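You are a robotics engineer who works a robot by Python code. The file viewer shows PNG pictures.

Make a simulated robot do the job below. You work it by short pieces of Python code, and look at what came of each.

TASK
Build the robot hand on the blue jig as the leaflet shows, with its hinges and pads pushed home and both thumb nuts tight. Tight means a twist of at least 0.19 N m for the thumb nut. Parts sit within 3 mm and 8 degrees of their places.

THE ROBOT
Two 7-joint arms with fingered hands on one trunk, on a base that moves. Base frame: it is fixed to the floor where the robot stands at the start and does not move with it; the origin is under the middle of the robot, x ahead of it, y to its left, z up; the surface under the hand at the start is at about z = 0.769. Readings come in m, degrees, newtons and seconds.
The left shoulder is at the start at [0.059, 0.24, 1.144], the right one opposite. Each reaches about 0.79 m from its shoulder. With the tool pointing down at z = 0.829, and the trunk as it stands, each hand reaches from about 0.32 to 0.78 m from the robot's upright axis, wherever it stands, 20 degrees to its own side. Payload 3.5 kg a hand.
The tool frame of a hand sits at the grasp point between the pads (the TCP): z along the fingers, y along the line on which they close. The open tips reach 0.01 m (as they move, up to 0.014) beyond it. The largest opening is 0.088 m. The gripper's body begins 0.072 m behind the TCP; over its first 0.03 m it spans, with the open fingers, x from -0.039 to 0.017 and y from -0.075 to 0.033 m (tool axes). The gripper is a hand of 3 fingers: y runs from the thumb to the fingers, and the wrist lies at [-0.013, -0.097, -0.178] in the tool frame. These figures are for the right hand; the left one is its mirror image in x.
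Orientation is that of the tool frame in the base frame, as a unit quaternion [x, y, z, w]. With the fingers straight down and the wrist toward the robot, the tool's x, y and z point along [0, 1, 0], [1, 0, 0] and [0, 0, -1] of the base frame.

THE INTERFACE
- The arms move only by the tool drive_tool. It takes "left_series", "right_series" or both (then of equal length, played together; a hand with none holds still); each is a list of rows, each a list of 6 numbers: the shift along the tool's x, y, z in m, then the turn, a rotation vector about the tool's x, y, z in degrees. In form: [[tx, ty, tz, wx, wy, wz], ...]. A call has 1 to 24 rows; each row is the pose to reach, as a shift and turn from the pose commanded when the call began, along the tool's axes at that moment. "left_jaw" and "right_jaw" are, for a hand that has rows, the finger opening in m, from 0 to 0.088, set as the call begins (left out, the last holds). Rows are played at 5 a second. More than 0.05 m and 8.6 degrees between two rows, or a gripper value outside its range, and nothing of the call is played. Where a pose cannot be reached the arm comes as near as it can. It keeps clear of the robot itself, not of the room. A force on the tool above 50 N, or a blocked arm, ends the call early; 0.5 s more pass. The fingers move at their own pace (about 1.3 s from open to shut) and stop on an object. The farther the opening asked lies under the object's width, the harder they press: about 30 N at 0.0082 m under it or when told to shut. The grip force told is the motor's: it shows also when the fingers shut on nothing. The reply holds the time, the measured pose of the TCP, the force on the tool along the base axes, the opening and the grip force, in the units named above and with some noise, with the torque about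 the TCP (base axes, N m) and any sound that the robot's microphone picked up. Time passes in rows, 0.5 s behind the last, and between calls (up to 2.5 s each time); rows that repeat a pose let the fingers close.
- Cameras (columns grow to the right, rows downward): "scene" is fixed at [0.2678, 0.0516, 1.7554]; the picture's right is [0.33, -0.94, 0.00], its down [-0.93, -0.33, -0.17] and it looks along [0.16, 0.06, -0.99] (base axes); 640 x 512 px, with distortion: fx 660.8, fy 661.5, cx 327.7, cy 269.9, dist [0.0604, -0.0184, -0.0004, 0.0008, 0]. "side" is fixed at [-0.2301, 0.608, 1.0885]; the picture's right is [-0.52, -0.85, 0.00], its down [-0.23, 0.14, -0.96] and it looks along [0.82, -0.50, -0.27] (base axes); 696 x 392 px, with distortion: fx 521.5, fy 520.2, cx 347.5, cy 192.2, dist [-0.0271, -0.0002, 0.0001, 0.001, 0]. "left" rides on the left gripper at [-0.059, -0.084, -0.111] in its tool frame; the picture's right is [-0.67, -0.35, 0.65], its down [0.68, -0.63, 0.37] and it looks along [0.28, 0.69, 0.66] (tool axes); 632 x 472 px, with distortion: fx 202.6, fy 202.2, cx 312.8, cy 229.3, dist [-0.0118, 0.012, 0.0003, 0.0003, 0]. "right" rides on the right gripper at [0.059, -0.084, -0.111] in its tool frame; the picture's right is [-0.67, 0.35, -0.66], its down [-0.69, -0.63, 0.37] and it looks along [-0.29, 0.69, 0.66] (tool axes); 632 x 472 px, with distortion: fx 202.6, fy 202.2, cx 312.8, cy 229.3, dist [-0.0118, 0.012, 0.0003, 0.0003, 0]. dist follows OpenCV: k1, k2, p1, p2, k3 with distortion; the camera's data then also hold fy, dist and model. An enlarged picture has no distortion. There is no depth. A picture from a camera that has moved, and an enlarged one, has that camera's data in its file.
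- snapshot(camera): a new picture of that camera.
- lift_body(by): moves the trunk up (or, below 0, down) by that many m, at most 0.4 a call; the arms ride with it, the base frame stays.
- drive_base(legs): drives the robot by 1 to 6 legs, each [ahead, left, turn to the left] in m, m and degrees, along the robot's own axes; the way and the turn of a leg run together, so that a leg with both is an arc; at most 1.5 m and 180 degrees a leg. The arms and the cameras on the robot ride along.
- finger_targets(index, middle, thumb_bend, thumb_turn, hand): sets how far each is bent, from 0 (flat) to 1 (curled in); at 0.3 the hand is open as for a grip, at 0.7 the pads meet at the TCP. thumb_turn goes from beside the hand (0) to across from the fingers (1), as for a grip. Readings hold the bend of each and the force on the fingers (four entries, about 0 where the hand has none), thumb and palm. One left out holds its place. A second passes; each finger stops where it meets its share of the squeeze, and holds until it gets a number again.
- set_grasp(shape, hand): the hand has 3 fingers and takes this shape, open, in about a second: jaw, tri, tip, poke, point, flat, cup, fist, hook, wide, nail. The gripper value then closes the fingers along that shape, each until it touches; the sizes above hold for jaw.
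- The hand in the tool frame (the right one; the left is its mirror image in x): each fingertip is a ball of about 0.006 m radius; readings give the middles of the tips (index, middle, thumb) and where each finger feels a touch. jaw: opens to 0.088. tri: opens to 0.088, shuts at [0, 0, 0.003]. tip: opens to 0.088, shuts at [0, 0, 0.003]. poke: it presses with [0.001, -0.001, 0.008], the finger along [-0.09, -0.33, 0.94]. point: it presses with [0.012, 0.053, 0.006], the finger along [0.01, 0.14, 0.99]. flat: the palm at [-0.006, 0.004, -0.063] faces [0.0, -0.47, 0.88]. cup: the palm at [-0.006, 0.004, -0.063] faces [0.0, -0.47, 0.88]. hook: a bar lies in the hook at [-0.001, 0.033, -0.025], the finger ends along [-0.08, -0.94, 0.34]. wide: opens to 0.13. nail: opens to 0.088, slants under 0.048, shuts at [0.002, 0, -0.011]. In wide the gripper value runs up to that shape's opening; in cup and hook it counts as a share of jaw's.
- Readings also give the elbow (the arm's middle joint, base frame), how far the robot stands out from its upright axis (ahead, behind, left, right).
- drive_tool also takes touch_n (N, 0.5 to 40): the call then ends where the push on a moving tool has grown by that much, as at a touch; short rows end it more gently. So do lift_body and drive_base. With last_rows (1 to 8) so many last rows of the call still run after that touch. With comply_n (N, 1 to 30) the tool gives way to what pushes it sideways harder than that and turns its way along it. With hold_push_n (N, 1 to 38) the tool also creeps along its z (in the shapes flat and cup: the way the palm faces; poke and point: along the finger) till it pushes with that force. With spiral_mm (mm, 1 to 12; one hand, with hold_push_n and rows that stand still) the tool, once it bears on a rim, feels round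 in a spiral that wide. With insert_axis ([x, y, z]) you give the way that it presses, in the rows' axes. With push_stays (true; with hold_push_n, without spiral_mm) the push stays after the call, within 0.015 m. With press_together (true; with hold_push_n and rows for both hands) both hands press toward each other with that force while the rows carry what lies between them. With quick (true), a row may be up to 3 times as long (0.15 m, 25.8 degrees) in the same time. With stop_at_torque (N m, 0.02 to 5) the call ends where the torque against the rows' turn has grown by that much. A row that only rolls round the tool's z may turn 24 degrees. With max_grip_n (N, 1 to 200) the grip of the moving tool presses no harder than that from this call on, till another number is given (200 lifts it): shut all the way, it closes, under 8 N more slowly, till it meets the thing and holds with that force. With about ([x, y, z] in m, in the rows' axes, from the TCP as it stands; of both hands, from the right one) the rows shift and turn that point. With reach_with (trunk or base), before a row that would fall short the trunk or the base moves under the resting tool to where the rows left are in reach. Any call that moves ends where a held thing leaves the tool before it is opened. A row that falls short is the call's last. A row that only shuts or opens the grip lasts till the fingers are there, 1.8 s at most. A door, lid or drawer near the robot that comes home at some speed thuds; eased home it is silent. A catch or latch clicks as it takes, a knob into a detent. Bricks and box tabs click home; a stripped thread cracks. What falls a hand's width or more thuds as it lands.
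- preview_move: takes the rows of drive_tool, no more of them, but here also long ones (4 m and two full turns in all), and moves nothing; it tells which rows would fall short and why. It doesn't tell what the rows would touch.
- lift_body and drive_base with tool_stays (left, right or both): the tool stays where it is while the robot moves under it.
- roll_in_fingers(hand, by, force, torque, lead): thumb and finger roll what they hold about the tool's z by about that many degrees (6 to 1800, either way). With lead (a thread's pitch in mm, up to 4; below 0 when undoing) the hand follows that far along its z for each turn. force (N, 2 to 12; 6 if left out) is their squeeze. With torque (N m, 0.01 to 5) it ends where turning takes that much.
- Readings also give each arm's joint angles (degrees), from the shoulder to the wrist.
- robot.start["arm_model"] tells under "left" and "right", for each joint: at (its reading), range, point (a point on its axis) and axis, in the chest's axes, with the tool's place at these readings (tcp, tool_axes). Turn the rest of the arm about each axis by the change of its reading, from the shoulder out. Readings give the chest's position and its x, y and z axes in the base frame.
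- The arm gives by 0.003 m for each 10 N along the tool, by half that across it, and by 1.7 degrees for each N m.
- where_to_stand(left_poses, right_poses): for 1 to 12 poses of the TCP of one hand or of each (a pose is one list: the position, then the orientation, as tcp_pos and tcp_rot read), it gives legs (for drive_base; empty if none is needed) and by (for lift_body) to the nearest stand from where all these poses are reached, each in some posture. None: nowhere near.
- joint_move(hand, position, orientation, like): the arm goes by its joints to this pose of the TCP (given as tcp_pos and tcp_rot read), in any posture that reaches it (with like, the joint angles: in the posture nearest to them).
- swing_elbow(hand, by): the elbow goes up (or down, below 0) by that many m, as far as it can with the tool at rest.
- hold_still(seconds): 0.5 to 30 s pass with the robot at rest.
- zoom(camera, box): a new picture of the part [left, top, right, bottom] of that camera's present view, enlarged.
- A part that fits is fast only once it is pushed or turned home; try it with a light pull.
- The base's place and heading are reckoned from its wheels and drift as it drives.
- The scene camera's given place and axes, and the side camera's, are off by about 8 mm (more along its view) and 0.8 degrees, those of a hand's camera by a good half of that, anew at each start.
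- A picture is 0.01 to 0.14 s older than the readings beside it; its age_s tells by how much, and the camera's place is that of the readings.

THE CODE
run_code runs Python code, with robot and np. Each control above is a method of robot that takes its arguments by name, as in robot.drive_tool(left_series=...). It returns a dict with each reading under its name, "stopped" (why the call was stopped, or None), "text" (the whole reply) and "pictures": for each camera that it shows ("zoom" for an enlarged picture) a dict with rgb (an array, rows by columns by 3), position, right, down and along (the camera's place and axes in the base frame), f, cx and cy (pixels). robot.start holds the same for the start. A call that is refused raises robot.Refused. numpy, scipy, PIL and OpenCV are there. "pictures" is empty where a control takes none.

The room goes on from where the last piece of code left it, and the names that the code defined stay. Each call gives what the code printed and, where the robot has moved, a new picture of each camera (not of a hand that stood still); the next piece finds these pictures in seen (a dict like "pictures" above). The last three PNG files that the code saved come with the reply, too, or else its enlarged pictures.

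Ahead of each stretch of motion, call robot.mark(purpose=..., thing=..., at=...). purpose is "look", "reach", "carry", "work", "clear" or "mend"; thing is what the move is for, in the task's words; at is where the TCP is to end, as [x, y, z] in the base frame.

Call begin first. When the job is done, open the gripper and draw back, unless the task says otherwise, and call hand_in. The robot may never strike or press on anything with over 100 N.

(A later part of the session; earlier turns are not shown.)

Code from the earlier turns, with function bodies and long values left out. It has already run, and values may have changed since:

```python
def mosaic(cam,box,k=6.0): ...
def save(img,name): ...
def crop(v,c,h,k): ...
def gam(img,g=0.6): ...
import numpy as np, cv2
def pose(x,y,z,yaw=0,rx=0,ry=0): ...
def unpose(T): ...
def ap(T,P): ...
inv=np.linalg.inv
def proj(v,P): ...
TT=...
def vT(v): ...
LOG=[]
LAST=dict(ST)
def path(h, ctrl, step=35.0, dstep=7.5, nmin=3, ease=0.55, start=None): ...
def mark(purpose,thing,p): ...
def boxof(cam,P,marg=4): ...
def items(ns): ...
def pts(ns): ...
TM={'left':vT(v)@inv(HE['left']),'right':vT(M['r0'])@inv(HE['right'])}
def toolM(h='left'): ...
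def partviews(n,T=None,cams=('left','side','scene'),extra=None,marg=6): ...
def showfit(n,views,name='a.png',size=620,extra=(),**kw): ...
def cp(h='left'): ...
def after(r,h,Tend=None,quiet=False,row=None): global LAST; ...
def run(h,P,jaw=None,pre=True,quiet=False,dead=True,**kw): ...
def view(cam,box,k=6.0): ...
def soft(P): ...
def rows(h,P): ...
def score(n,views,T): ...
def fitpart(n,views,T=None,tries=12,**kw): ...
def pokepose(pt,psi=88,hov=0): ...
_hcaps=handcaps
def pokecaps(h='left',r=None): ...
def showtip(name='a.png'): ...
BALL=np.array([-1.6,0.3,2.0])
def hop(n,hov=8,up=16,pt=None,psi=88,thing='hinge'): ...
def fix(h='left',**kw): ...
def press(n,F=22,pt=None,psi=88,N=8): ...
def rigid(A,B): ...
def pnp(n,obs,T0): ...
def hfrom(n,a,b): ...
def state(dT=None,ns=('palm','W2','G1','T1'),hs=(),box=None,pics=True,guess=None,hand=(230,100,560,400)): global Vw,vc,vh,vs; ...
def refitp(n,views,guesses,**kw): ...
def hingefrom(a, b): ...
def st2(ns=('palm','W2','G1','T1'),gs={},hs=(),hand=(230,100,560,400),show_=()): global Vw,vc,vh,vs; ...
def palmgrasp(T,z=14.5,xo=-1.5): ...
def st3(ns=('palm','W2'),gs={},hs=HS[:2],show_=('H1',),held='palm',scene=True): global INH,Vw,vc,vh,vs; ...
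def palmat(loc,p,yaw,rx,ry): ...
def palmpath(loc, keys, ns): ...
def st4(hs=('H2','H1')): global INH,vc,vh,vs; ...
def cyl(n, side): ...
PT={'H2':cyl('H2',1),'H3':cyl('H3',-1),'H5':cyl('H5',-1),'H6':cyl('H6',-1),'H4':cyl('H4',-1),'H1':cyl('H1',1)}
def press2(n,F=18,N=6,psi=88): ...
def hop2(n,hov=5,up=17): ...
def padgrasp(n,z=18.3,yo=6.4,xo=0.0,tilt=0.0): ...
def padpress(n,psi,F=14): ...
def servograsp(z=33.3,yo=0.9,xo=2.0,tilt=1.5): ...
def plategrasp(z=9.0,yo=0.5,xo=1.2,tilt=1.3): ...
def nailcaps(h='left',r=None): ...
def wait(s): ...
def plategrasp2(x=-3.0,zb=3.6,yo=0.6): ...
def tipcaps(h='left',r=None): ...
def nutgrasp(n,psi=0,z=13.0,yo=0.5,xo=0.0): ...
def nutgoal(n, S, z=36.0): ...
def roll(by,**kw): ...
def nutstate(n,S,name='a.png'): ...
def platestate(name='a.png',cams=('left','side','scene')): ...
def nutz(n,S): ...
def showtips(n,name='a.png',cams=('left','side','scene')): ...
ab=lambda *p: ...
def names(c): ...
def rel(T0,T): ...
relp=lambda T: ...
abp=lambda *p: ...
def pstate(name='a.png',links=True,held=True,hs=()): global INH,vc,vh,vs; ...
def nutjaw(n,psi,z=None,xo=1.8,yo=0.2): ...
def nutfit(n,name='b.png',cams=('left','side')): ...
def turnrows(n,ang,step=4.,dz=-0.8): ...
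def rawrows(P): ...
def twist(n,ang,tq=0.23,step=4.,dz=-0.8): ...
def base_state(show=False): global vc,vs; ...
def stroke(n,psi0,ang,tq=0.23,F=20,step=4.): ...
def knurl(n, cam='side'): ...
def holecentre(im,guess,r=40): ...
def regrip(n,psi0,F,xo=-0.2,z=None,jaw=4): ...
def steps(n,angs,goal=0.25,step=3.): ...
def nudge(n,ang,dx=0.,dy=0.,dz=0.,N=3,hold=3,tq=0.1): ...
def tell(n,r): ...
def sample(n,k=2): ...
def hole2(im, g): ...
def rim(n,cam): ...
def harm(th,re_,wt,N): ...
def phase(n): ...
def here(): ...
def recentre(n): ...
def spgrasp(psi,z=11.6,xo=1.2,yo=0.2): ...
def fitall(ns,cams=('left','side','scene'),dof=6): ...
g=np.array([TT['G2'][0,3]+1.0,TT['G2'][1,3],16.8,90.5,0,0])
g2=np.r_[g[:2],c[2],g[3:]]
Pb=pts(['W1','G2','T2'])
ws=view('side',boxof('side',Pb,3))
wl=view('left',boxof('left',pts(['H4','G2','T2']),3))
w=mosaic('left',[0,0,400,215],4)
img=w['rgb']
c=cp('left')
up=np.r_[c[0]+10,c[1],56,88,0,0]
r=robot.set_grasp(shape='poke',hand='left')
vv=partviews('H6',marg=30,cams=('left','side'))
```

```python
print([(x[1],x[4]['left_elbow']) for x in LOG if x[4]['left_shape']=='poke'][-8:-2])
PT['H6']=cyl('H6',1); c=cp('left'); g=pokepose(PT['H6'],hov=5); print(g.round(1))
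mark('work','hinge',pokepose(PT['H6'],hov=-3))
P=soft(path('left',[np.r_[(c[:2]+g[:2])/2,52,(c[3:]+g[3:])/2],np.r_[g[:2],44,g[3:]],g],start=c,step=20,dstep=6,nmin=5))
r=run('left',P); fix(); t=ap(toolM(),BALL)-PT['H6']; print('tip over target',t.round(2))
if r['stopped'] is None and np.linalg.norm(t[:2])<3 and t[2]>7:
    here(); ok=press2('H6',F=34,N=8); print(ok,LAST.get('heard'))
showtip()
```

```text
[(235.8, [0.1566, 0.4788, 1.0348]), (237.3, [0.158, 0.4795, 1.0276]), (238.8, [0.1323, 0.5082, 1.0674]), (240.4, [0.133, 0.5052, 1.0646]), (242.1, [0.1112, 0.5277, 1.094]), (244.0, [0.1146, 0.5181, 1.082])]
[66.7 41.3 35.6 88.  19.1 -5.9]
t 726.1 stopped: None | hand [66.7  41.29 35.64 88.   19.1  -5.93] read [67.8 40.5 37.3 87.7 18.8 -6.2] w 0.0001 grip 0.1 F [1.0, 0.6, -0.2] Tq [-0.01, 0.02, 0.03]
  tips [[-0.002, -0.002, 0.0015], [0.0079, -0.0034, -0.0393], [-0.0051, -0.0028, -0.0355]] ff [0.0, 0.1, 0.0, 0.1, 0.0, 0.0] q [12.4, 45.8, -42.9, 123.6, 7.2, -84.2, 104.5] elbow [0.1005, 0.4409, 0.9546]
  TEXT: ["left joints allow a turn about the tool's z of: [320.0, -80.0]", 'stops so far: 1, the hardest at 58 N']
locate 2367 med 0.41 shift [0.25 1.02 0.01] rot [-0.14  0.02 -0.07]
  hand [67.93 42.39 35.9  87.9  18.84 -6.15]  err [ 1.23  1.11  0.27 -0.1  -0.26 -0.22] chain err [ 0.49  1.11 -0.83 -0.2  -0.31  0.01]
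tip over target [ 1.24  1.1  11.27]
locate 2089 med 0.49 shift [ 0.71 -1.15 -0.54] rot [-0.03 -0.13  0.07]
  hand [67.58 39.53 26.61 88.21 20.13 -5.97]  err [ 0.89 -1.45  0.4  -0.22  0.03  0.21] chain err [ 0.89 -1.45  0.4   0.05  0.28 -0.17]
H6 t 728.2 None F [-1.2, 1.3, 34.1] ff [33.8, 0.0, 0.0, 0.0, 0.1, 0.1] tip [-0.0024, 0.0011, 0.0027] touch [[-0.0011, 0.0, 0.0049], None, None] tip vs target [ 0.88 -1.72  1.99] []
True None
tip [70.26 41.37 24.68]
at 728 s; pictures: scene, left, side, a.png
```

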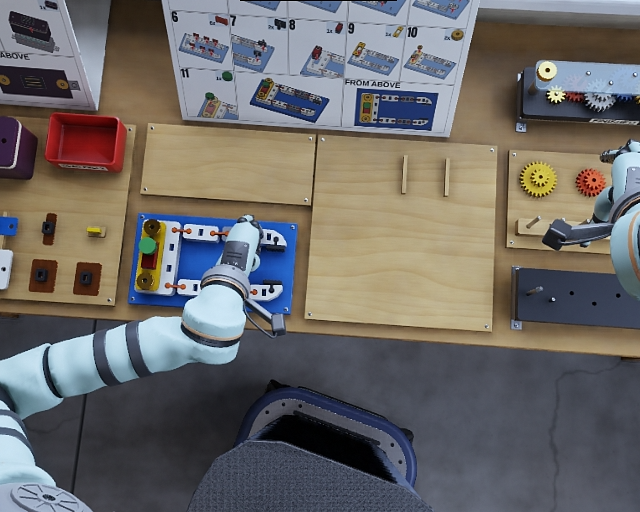

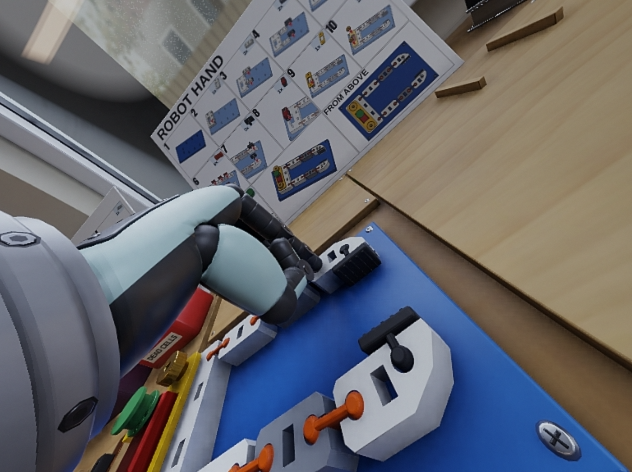

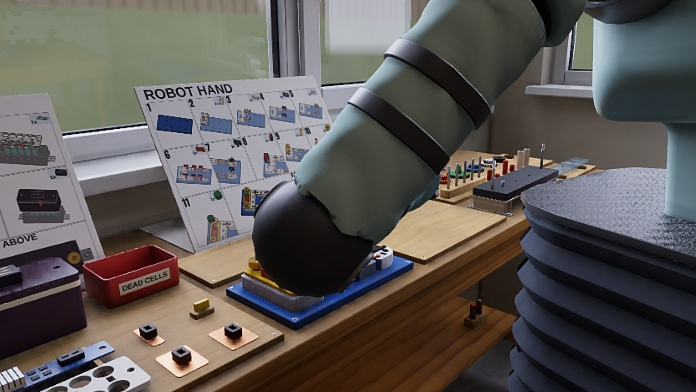

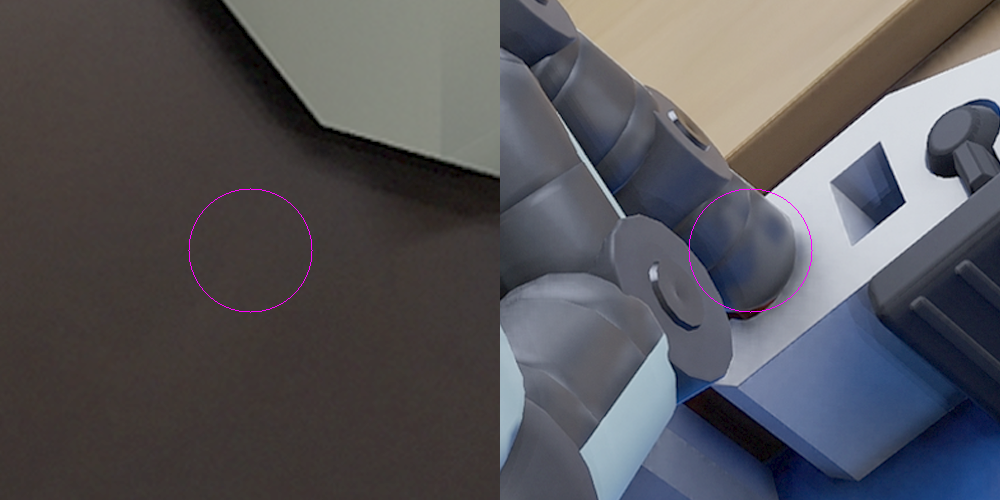

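```python
PT['H4']=cyl('H4',1); PT['H1']=cyl('H1',1); PT['H2']=cyl('H2',1); PT['H3']=cyl('H3',1); print(PT)
for n in ('H4','H1','H2','H3'):
    if not hop2(n): print('hop off'); break
    here(); ok=press2(n,F=18,N=6); print('   ',ok,LAST.get('heard'),LAST['left_elbow'])
    if not ok: break
showtip()
```

```text
{'H2': array([-37.5262, -41.907 ,  23.    ]), 'H3': array([ 20.3018, -41.4903,  23.    ]), 'H5': array([ 46.1846, -42.9744,  23.    ]), 'H6': array([68.499 , 42.1421, 23.    ]), 'H4': array([20.8656, 42.2042, 23.    ]), 'H1': array([-37.6472,  42.8371,  23.    ])}
locate 2535 med 0.55 shift [-0.3   0.06 -1.02] rot [-0.11 -0.12 -0.04]
  hand [18.43 41.7  33.18 88.31 19.11 -5.66]  err [-0.63  0.35 -2.46  0.31  0.01  0.27] chain err [-0.63  0.35 -2.46 -0.02  0.16  0.34]
H4 hop 6 None F [0.2, 0.5, 0.3] ff [0.0] tip over target [-0.64  0.36  8.53]
locate 2318 med 0.58 shift [ 1.17  0.2  -0.65] rot [-0.07 -0.02 -0.14]
  hand [20.62 40.86 27.14 87.8  19.68 -6.11]  err [ 1.91  0.38 -0.63  0.05 -0.06 -0.25] chain err [ 1.91  0.38 -0.63 -0.06 -0.26  0.  ]
H4 t 732.0 None F [-1.3, 0.1, 17.7] ff [18.3, 0.0, 0.0, 0.0, 0.0, 0.0] tip [-0.0021, -0.0004, 0.003] touch [[-0.001, 0.0, 0.0061], None, None] tip vs target [ 1.56 -0.48  2.52] []
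    True None [0.0744, 0.4704, 0.9769]
locate 2269 med 0.61 shift [ 0.53  0.19 -0.78] rot [-0.04 -0.11 -0.16]
  hand [-39.44  43.18  34.21  87.76  19.28  -5.97]  err [ 0.    1.2  -1.42 -0.24  0.18 -0.04] chain err [ 0.    1.2  -1.42  0.2   0.04 -0.22]
H1 hop 6 None F [0.3, 0.3, 0.5] ff [0.0] tip over target [0.01 1.2  9.58]
locate 2155 med 0.64 shift [-0.19  0.08 -0.83] rot [-0.05 -0.08 -0.02]
  hand [-38.96  41.67  26.59  87.77  19.69  -6.02]  err [-0.69 -0.55 -0.43 -0.08 -0.14  0.1 ] chain err [-0.69 -0.55 -0.43 -0.13  0.13 -0.07]
H1 t 735.4 None F [0.0, 0.9, 16.8] ff [17.2, 0.0, 0.0, 0.0, 0.1, 0.1] tip [-0.0023, 0.0011, 0.0033] touch [[-0.0005, 0.0007, 0.0053], None, None] tip vs target [ 0.5  -0.3   1.96] []
    True None [0.0505, 0.5003, 1.0198]
locate 2434 med 0.39 shift [ 0.23  0.01 -0.5 ] rot [-0.14 -0.25 -0.05]
  hand [-40.13 -42.96  35.16  87.89  19.21  -5.77]  err [-0.81 -0.2  -0.48 -0.11  0.11  0.16] chain err [-0.81 -0.2  -0.48  0.12  0.19 -0.08]
H2 hop 7 None F [-0.1, 0.8, 0.4] ff [0.1] tip over target [-0.81 -0.2  10.52]
locate 2292 med 0.4 shift [ 0.57 -0.86 -1.56] rot [-0.09 -0.22 -0.05]
  hand [-37.91 -44.88  28.64  88.28  19.49  -6.21]  err [ 0.37 -1.49 -1.41 -0.11 -0.03 -0.15] chain err [ 0.37 -1.49 -1.41 -0.02 -0.11 -0.13]
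H2 t 738.8 None F [-1.3, 0.0, 17.6] ff [16.6, 0.0, 0.0, 0.0, 0.1, 0.0] tip [-0.0022, 0.0001, 0.0029] touch [[0.0003, 0.0018, 0.0086], None, None] tip vs target [ 1.42 -2.1   4.03] []
    False None [-0.0135, 0.4969, 1.022]
tip [-35.41 -43.92  26.17]
at 739 s; pictures: scene, left, side, a.png
```

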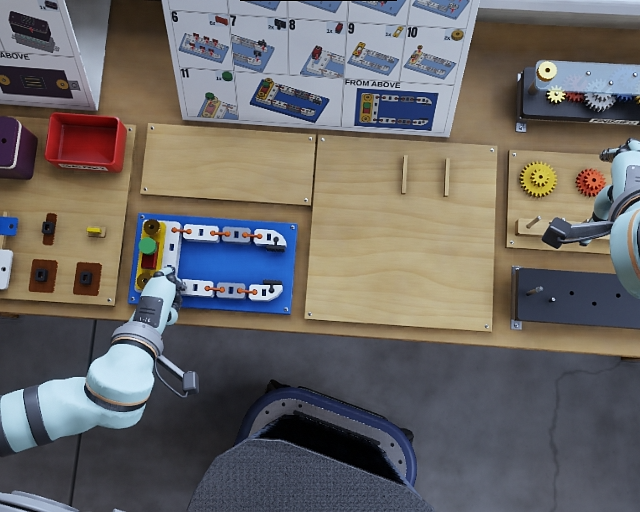

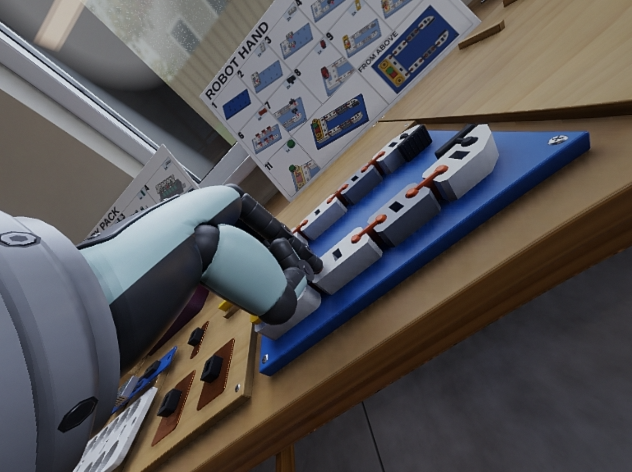

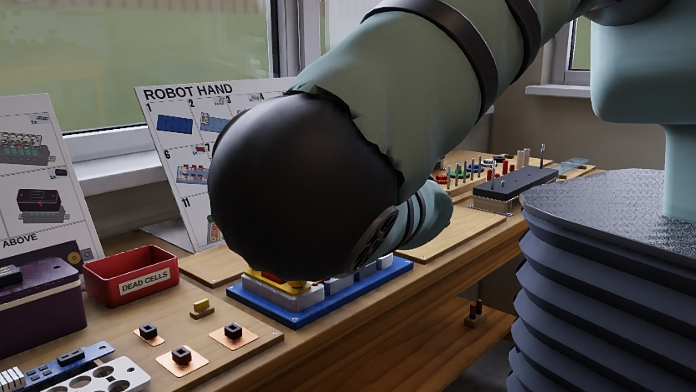

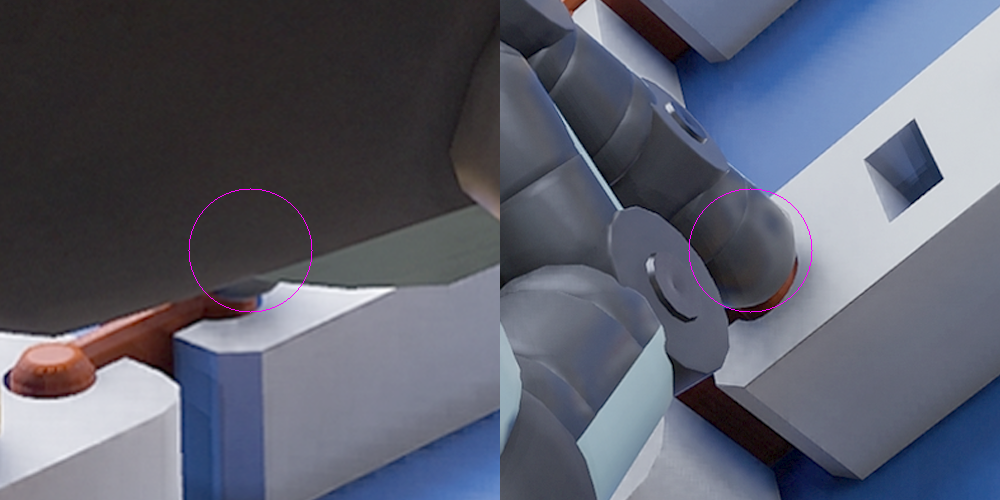

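```python
if hop2('H3'):
    here(); ok=press2('H3',F=18,N=6); print('   ',ok,LAST.get('heard'),LAST['left_elbow'])
showtip()
c=cp('left'); fin=np.array([-10,20,210,70,0,0.])
P=soft(path('left',[np.r_[c[:2],c[2]+45,c[3:]],np.r_[c[0]-8,c[1]+15,130,80,10,-3],fin],start=c,step=34))
for p in P: print(p.round(1))
print(robot.preview_move(left_series=rows('left',P))['text'])
```

```text
locate 2186 med 0.39 shift [ 0.2   0.11 -1.05] rot [ 0.01 -0.16  0.04]
  hand [ 18.36 -40.66  34.92  88.2   19.09  -6.12]  err [-0.14  1.68 -0.72  0.2  -0.01 -0.19] chain err [-0.14  1.68 -0.72 -0.03 -0.25  0.16]
H3 hop 6 None F [-0.4, 0.8, 0.9] ff [0.0] tip over target [-0.14  1.69 10.29]
locate 1887 med 0.36 shift [ 0.97  0.17 -0.66] rot [ 0.06 -0.08 -0.11]
  hand [ 19.16 -43.22  26.8   88.1   19.36  -5.83]  err [ 0.09  0.77 -0.12  0.06  0.04 -0.14] chain err [ 0.09  0.77 -0.12  0.03 -0.16  0.03]
H3 t 741.8 None F [1.0, 0.6, 17.6] ff [18.3, 0.1, 0.1, 0.0, 0.0, 0.1] tip [-0.0012, -0.0012, 0.0019] touch [[-0.0024, -0.0017, 0.0048], None, None] tip vs target [ 0.65 -0.86  2.16] []
    True None [0.0055, 0.4595, 0.9691]
tip [ 20.52 -43.78  24.72]
[ 18.7 -42.5  37.5  87.9  18.9  -5.9]
[ 17.9 -41.   61.8  87.1  18.   -5.6]
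[ 15.6 -36.8  91.   84.8  15.5  -4.8]
[ 10.9 -27.2 121.4  81.1  11.4  -3.5]
[  4.8 -13.7 150.   77.5   7.6  -2.3]
[ -1.3   0.1 175.6  74.3   4.3  -1.3]
[ -6.4  11.9 196.2  71.7   1.7  -0.5]
[ -9.   17.7 206.1  70.5   0.5  -0.1]
[-10.  20. 210.  70.   0.   0.]
left hand would fall short: row 3, 4, 5, 6, 7, 8, 9 (row 3: joint 4 at its end (1 is at the shoulder); short by 0.007 m and 1.0 degrees; another posture of the arm reaches the last pose; with reach_with the robot looks for a place from which the rows are in reach)
left fingertips at the last pose, as now bent (base frame): [[0.387, 0.289, 0.977], [0.386, 0.299, 1.018], [0.385, 0.286, 1.014]]
at 742 s; pictures: scene, left, side, a.png
```

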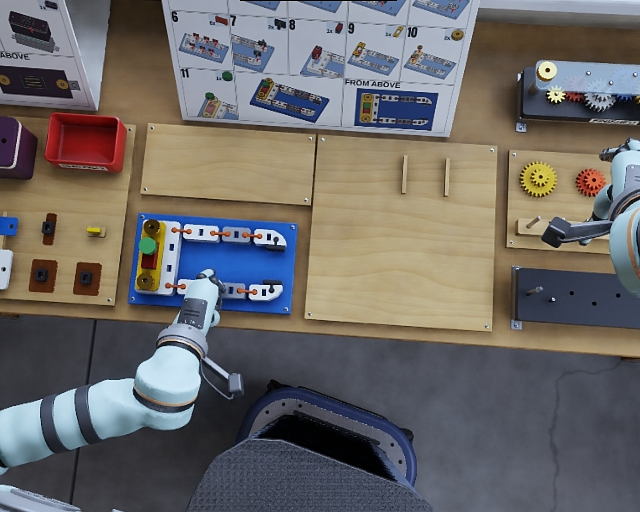

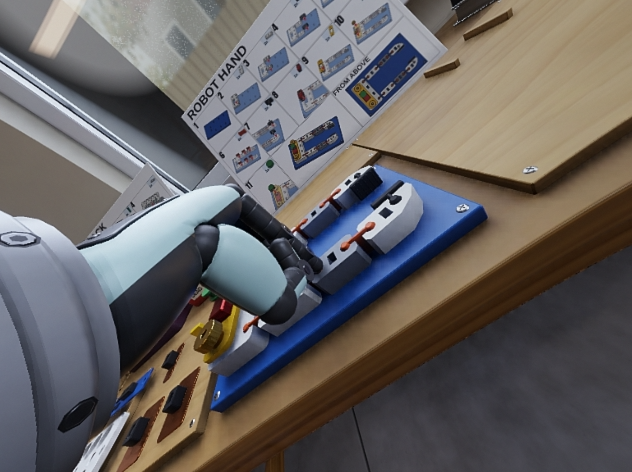

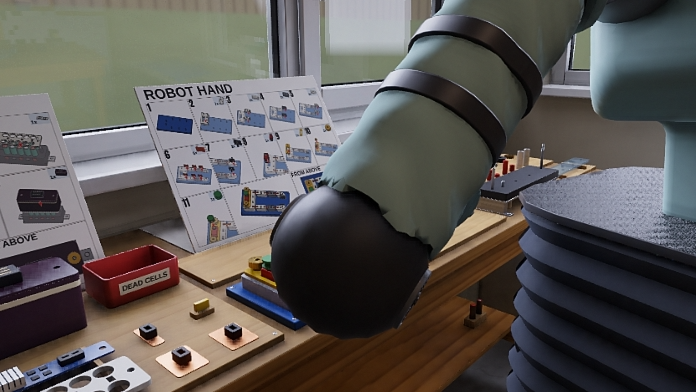

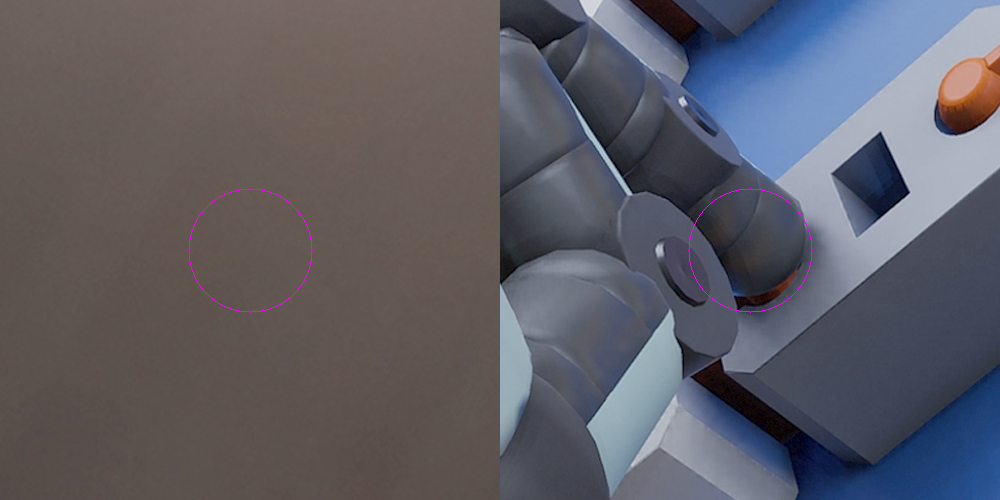

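```python
c=cp('left'); best=None
for fin,mid in (((-70,120,170,35,0,0),(5,20,105,72,4,-2)),((-60,120,150,45,0,0),(12,30,100,75,2,-2)),((-30,130,150,60,0,0),(15,40,100,80,2,-2))):
    P=soft(path('left',[np.r_[c[:2]+[0,2],c[2]+38,c[3:]],np.array(mid,float),np.array(fin,float)],start=c,step=34))
    tx=robot.preview_move(left_series=rows('left',P))['text'].split('\n')[0]; print(fin,len(P),tx[:160])
    if tx.startswith('every') and best is None: best=P
for p in best: print(p.round(1))
```

```text
(-70, 120, 170, 35, 0, 0) 12 every row is in reach
(-60, 120, 150, 45, 0, 0) 11 every row is in reach
(-30, 130, 150, 60, 0, 0) 10 every row is in reach
[ 18.5 -40.7  36.5  87.6  18.8  -5.8]
[ 16.9 -32.8  56.9  85.8  17.   -5.4]
[ 13.4 -17.   76.5  81.7  13.2  -4.4]
[ 7.7  1.7 90.9 76.5  9.1 -3.3]
[ -2.9  22.3 105.3  69.9   6.4  -2.5]
[-15.6  43.  119.3  62.8   4.4  -1.8]
[-28.9  63.  132.6  55.7   2.9  -1.3]
[-41.8  81.5 144.8  49.1   1.8  -0.8]
[-53.5  97.7 155.5  43.2   1.   -0.5]
[-63.1 110.8 164.   38.4   0.4  -0.2]
[-68.1 117.4 168.3  36.    0.1  -0.1]
[-70. 120. 170.  35.   0.   0.]
at 742 s; pictures: scene, side
```

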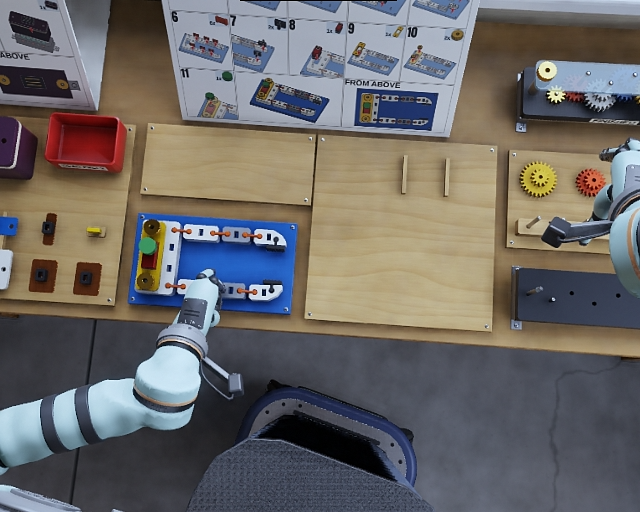

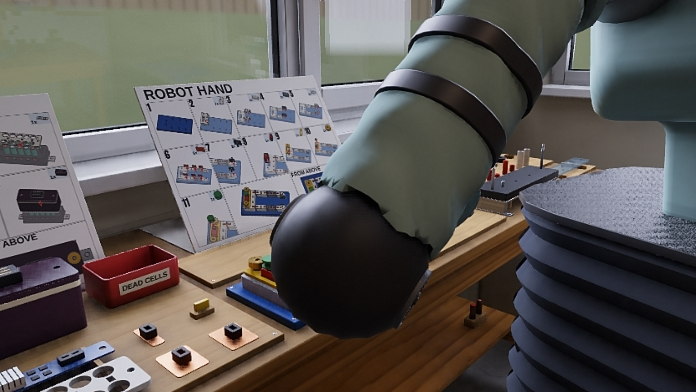

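```python
P=[np.r_[c[:2],c[2]+5,c[3:]],np.r_[c[:2]+[0,0.3],c[2]+15,c[3:]]]+best[1:]
mark('clear','robot hand on the jig',P[-1])
r=run('left',P)
r=robot.set_grasp(shape='jaw',hand='left'); after(r,'left',TM['left'].copy(),row=[0]*6); handcaps=_hcaps
fix()
NOM={'palm':(-88,0,3,-90),'W1':(-20,42,3,0),'W2':(-20,-42,3,180),'G2':(33,42,3,0),'G1':(33,-42,3,0),'T2':(82,42,3,0),'T1':(82,-42,3,0),
'H1':(-49,42,3,0),'H2':(-49,-42,3,0),'H4':(9,42,3,0),'H3':(9,-42,3,0),'H6':(57,42,3,0),'H5':(57,-42,3,0),'P1':(93,38.5,3,180),'P2':(93,-38.5,3,0),
'servo':(-88,0,3,90),'plate':(-88,0,23.5,-90),'N1':(-88,-40,28.5,0),'N2':(-88,40,28.5,0),'Sp':(-88,10.5,41.1,0)}
Pb=np.array([[x,y,z] for x in (-120,120) for y in (-68,68) for z in (0,55)],float)
vs=view('side',boxof('side',Pb,3)); vc=view('scene',boxof('scene',Pb,3)); vh=view('left',boxof('left',Pb,3))
for n,p in NOM.items():
    kw=dict(step=0.5,prior=(2.,60.)) if n[0] in 'HPNS' else {}
    refitp(n,[vs,vc,vh],[p,unpose(TT[n])],rngs=(6,4,2.5,2),**kw)
for n,p in NOM.items():
    q=unpose(TT[n]); print(n,'off %.1f mm'%np.linalg.norm(q[:3]-p[:3]),'yaw %.1f'%((q[3]-p[3]+180)%360-180),'tilt %.1f'%np.hypot(q[4],q[5]))
save(gam(vs['rgb'],0.75),'a.png'); save(gam(vc['rgb'],0.8),'b.png'); save(gam(vh['rgb'],0.7),'c.png')
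```

```text
t 744.9 stopped: None | hand [-70. 120. 170.  35.   0.   0.] read [-71.1 119.3 168.2  34.7  -0.4  -0.3] w 0.0001 grip 0.0 F [0.7, -0.5, -0.4] Tq [-0.01, 0.0, 0.0]
  tips [[-0.002, 0.0003, 0.0029], [0.0079, -0.0034, -0.0393], [-0.0049, -0.0033, -0.0351]] ff [0.0, 0.0, 0.0, 0.0, 0.0, 0.1] q [30.3, 87.9, -32.7, 103.7, 114.6, -52.8, -8.4] elbow [0.1285, 0.5344, 1.1669]
  TEXT: ["left joints allow a turn about the tool's z of: [90.0, -110.0]", 'stops so far: 1, the hardest at 58 N']
t 745.8 stopped: None | hand [-70. 120. 170.  35.   0.   0.] read [-69.3 118.5 169.1  34.7  -0.4  -0.3] w 0.0805 grip 0.0 F [-0.4, 0.3, 0.1] Tq [-0.01, 0.01, 0.0]
  tips [[-0.0022, 0.0472, 0.0031], [0.0091, 0.0451, 0.0038], [-0.0017, -0.0468, 0.0015]] ff [0.0, 0.0, 0.0, 0.1, 0.0, 0.0] q [30.1, 88.1, -32.7, 103.9, 114.6, -52.6, -8.3] elbow [0.1284, 0.5329, 1.1725]
  TEXT: ['stops so far: 1, the hardest at 58 N']
locate 3930 med 0.53 shift [-2.28  0.96 -1.54] rot [ 0.1   0.03 -0.06]
  hand [-71.66 121.07 167.39  34.69  -0.4   -0.41]  err [-1.66  1.07 -2.61 -0.31 -0.4  -0.41] chain err [-1.66  1.07 -2.61 -0.4  -0.41 -0.31]
palm [-88.1    0.54   3.27 -90.47   0.04   0.07] [0.89 0.88 0.65]
W1 [-19.84  41.74   2.98   0.02  -0.26  -0.1 ] [0.9  0.93 0.74]
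W2 [-19.94 -41.99   3.   179.14  -0.24  -0.02] [0.85 0.9  0.75]
G2 [33.2  42.14  3.01  0.58 -0.22 -0.06] [0.86 0.9  0.69]
G1 [ 32.82 -42.31   3.03   1.7   -0.27  -0.01] [0.85 0.83 0.72]
T2 [82.13 41.73  3.03  0.23 -0.31 -0.04] [0.87 0.91 0.68]
T1 [ 81.94 -41.91   3.06   2.36  -0.23  -0.04] [0.84 0.87 0.77]
H1 [-49.44  42.04   3.45  -1.14  -0.73   2.49] [0.75 0.59 0.64]
H2 [-48.88 -41.91   2.99   0.52  -0.01  -0.28] [0.73 0.66 0.75]
H4 [ 9.12 41.91  2.89  0.54 -1.28 -0.74] [0.78 0.65 0.58]
H3 [  9.03 -42.51   3.15  -1.1   -0.58  -0.73] [0.78 0.63 0.87]
H6 [56.89 42.04  3.12 -0.51 -0.32  0.01] [0.81 0.69 0.76]
H5 [ 57.05 -42.34   3.11  -2.85  -0.4    0.41] [0.81 0.67 0.79]
P1 [  92.94   38.09    3.14 -179.59    0.36   -0.04] [0.9  0.74 0.57]
P2 [ 92.82 -37.48   3.12  -0.22  -0.26  -0.07] [0.86 0.75 0.74]
servo [-88.     0.13   3.24  89.68  -0.54  -0.84] [0.73 0.47 0.76]
plate [-88.82   0.24  23.48 -90.47  -0.1    0.09] [0.71 0.8  0.81]
N1 [-88.37 -39.58  28.42  -0.76   0.06   0.08] [0.71 0.68 0.23]
N2 [-87.81  40.54  28.34  -2.9   -0.15   0.02] [0.71 0.69 0.54]
Sp [-88.43  10.37  41.23  -2.9   -0.03   0.23] [0.72 0.77 0.59]
palm off 0.6 mm yaw -0.5 tilt 0.1
W1 off 0.3 mm yaw 0.0 tilt 0.3
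W2 off 0.1 mm yaw -0.9 tilt 0.2
G2 off 0.2 mm yaw 0.6 tilt 0.2
G1 off 0.4 mm yaw 1.7 tilt 0.3
T2 off 0.3 mm yaw 0.2 tilt 0.3
T1 off 0.1 mm yaw 2.4 tilt 0.2
H1 off 0.6 mm yaw -1.1 tilt 2.6
H2 off 0.2 mm yaw 0.5 tilt 0.3
H4 off 0.2 mm yaw 0.5 tilt 1.5
H3 off 0.5 mm yaw -1.1 tilt 0.9
H6 off 0.2 mm yaw -0.5 tilt 0.3
H5 off 0.4 mm yaw -2.8 tilt 0.6
P1 off 0.4 mm yaw 0.4 tilt 0.4
P2 off 1.0 mm yaw -0.2 tilt 0.3
servo off 0.3 mm yaw -0.3 tilt 1.0
plate off 0.9 mm yaw -0.5 tilt 0.1
N1 off 0.6 mm yaw -0.8 tilt 0.1
N2 off 0.6 mm yaw -2.9 tilt 0.1
Sp off 0.5 mm yaw -2.9 tilt 0.2
at 746 s; pictures: scene, left, side, a.png, b.png
```

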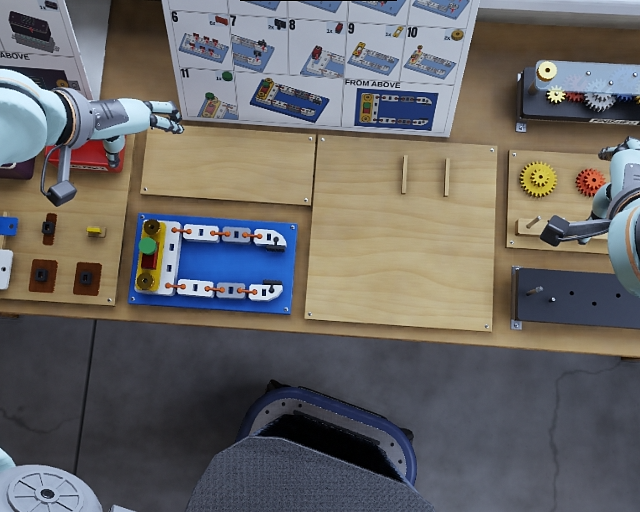

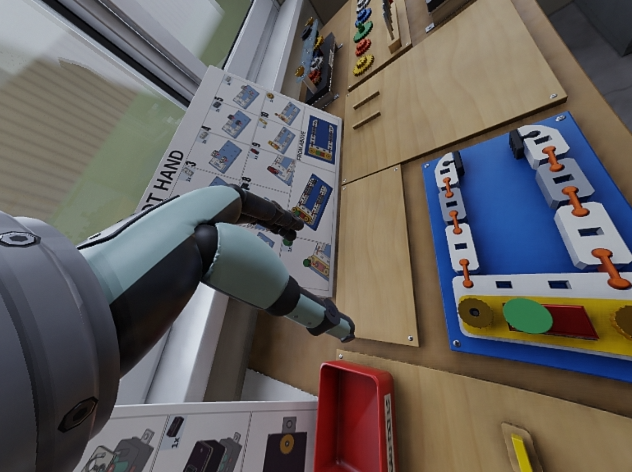

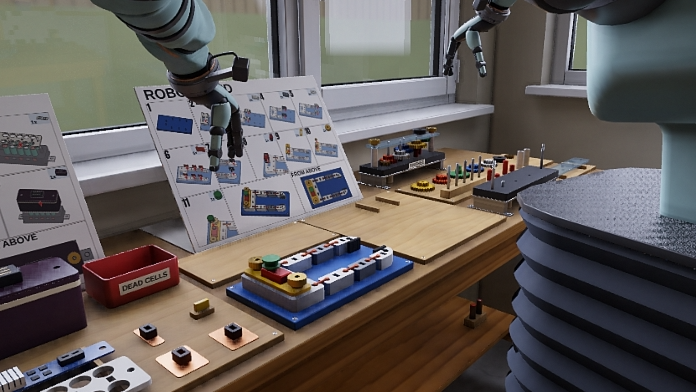

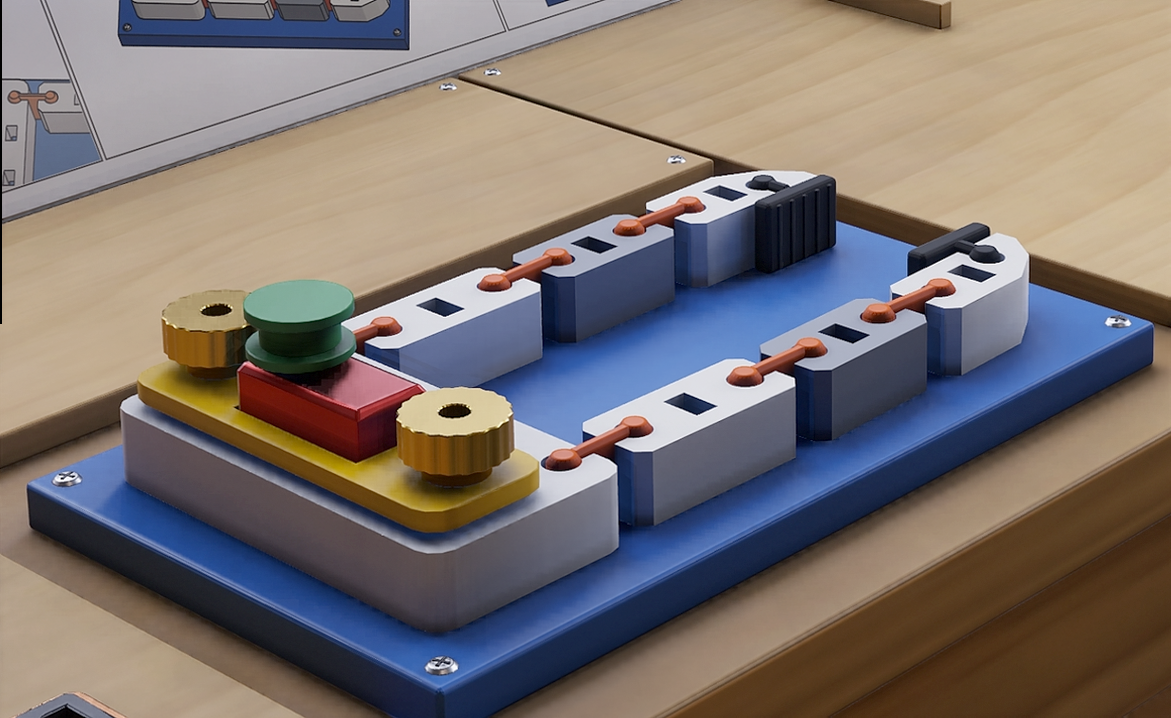

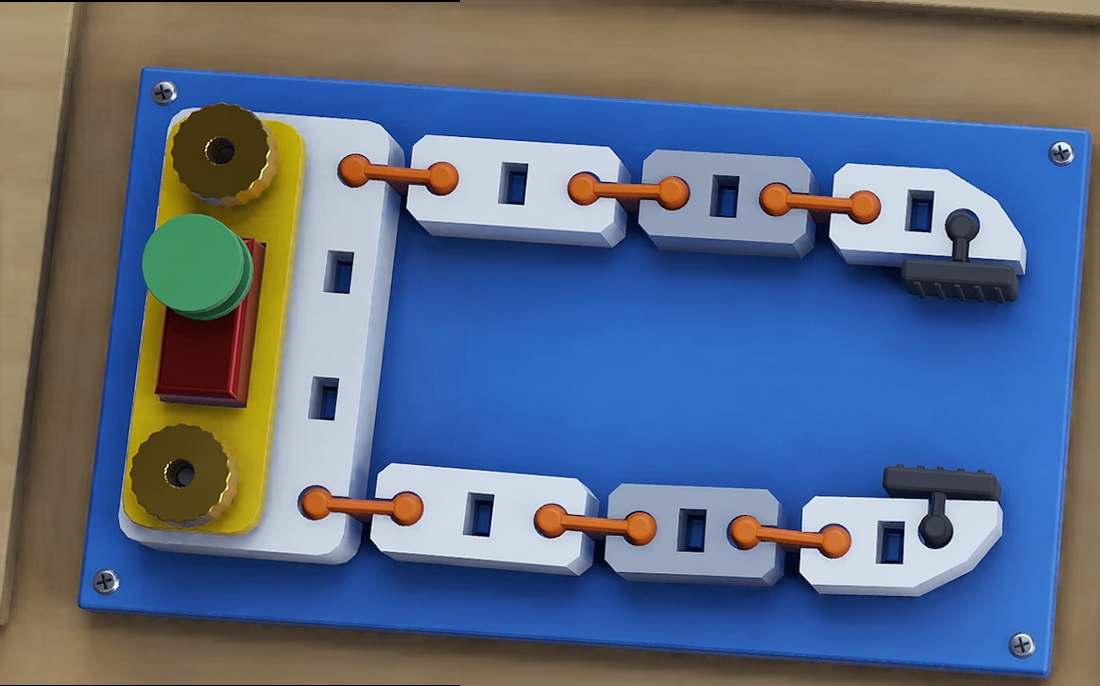

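```python
vv=partviews('H1',marg=14)
refitp('H1',vv,[(-49,42,z,y,0,ry) for z,ry in ((3,0),(3.5,2.5)) for y in (-1,1)],rngs=(4,2.5,2),step=0.4,prior=(2.,60.))
T1_=TT['H1'].copy(); print('flat',np.round(score('H1',vv,fitpart('H1',vv,pose(-49,42,3,0),tries=0,quiet=True,dof=3,rngs=(4,2.5,2),step=0.4)),2))
ims=[]
for w in vv:
    c_=proj(w,ap(TT['H1'],[[0,0,16]]))[0]; z=ap(inv(vT(w)),TT['H1'][:3,3])[2]; h=24*w['f']/z
    ims.append(cv2.resize(gam(crop(w,c_,h,320/h),0.7),(640,640)))
save(np.hstack(ims),'a.png')
print('palm yaw',unpose(TT['palm'])[3].round(2),'N1',phase('N1'),'N2',phase('N2'))
```

```text
H1 [-49.05  42.06   3.24  -0.89  -0.61   0.52] [0.75 0.7  0.61]
flat [0.7  0.73 0.53]
palm yaw -90.47 N1 [(11.1, 0.2), (13.2, 0.22)] N2 [(12.7, 0.23), (12.6, 0.1)]
at 746 s; pictures: a.png
```

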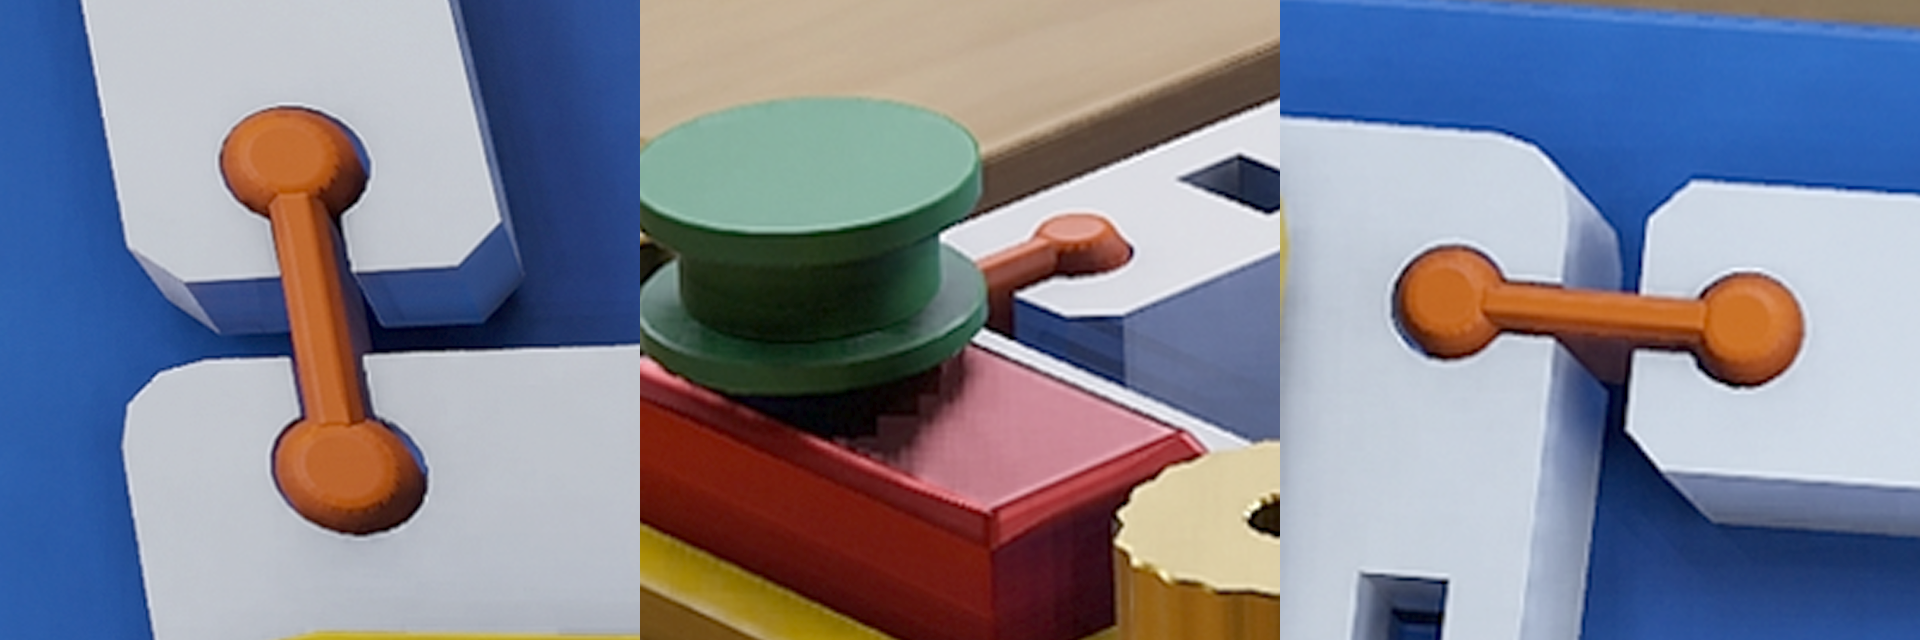

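Request:
hand_in()

```text
Handed in.
```

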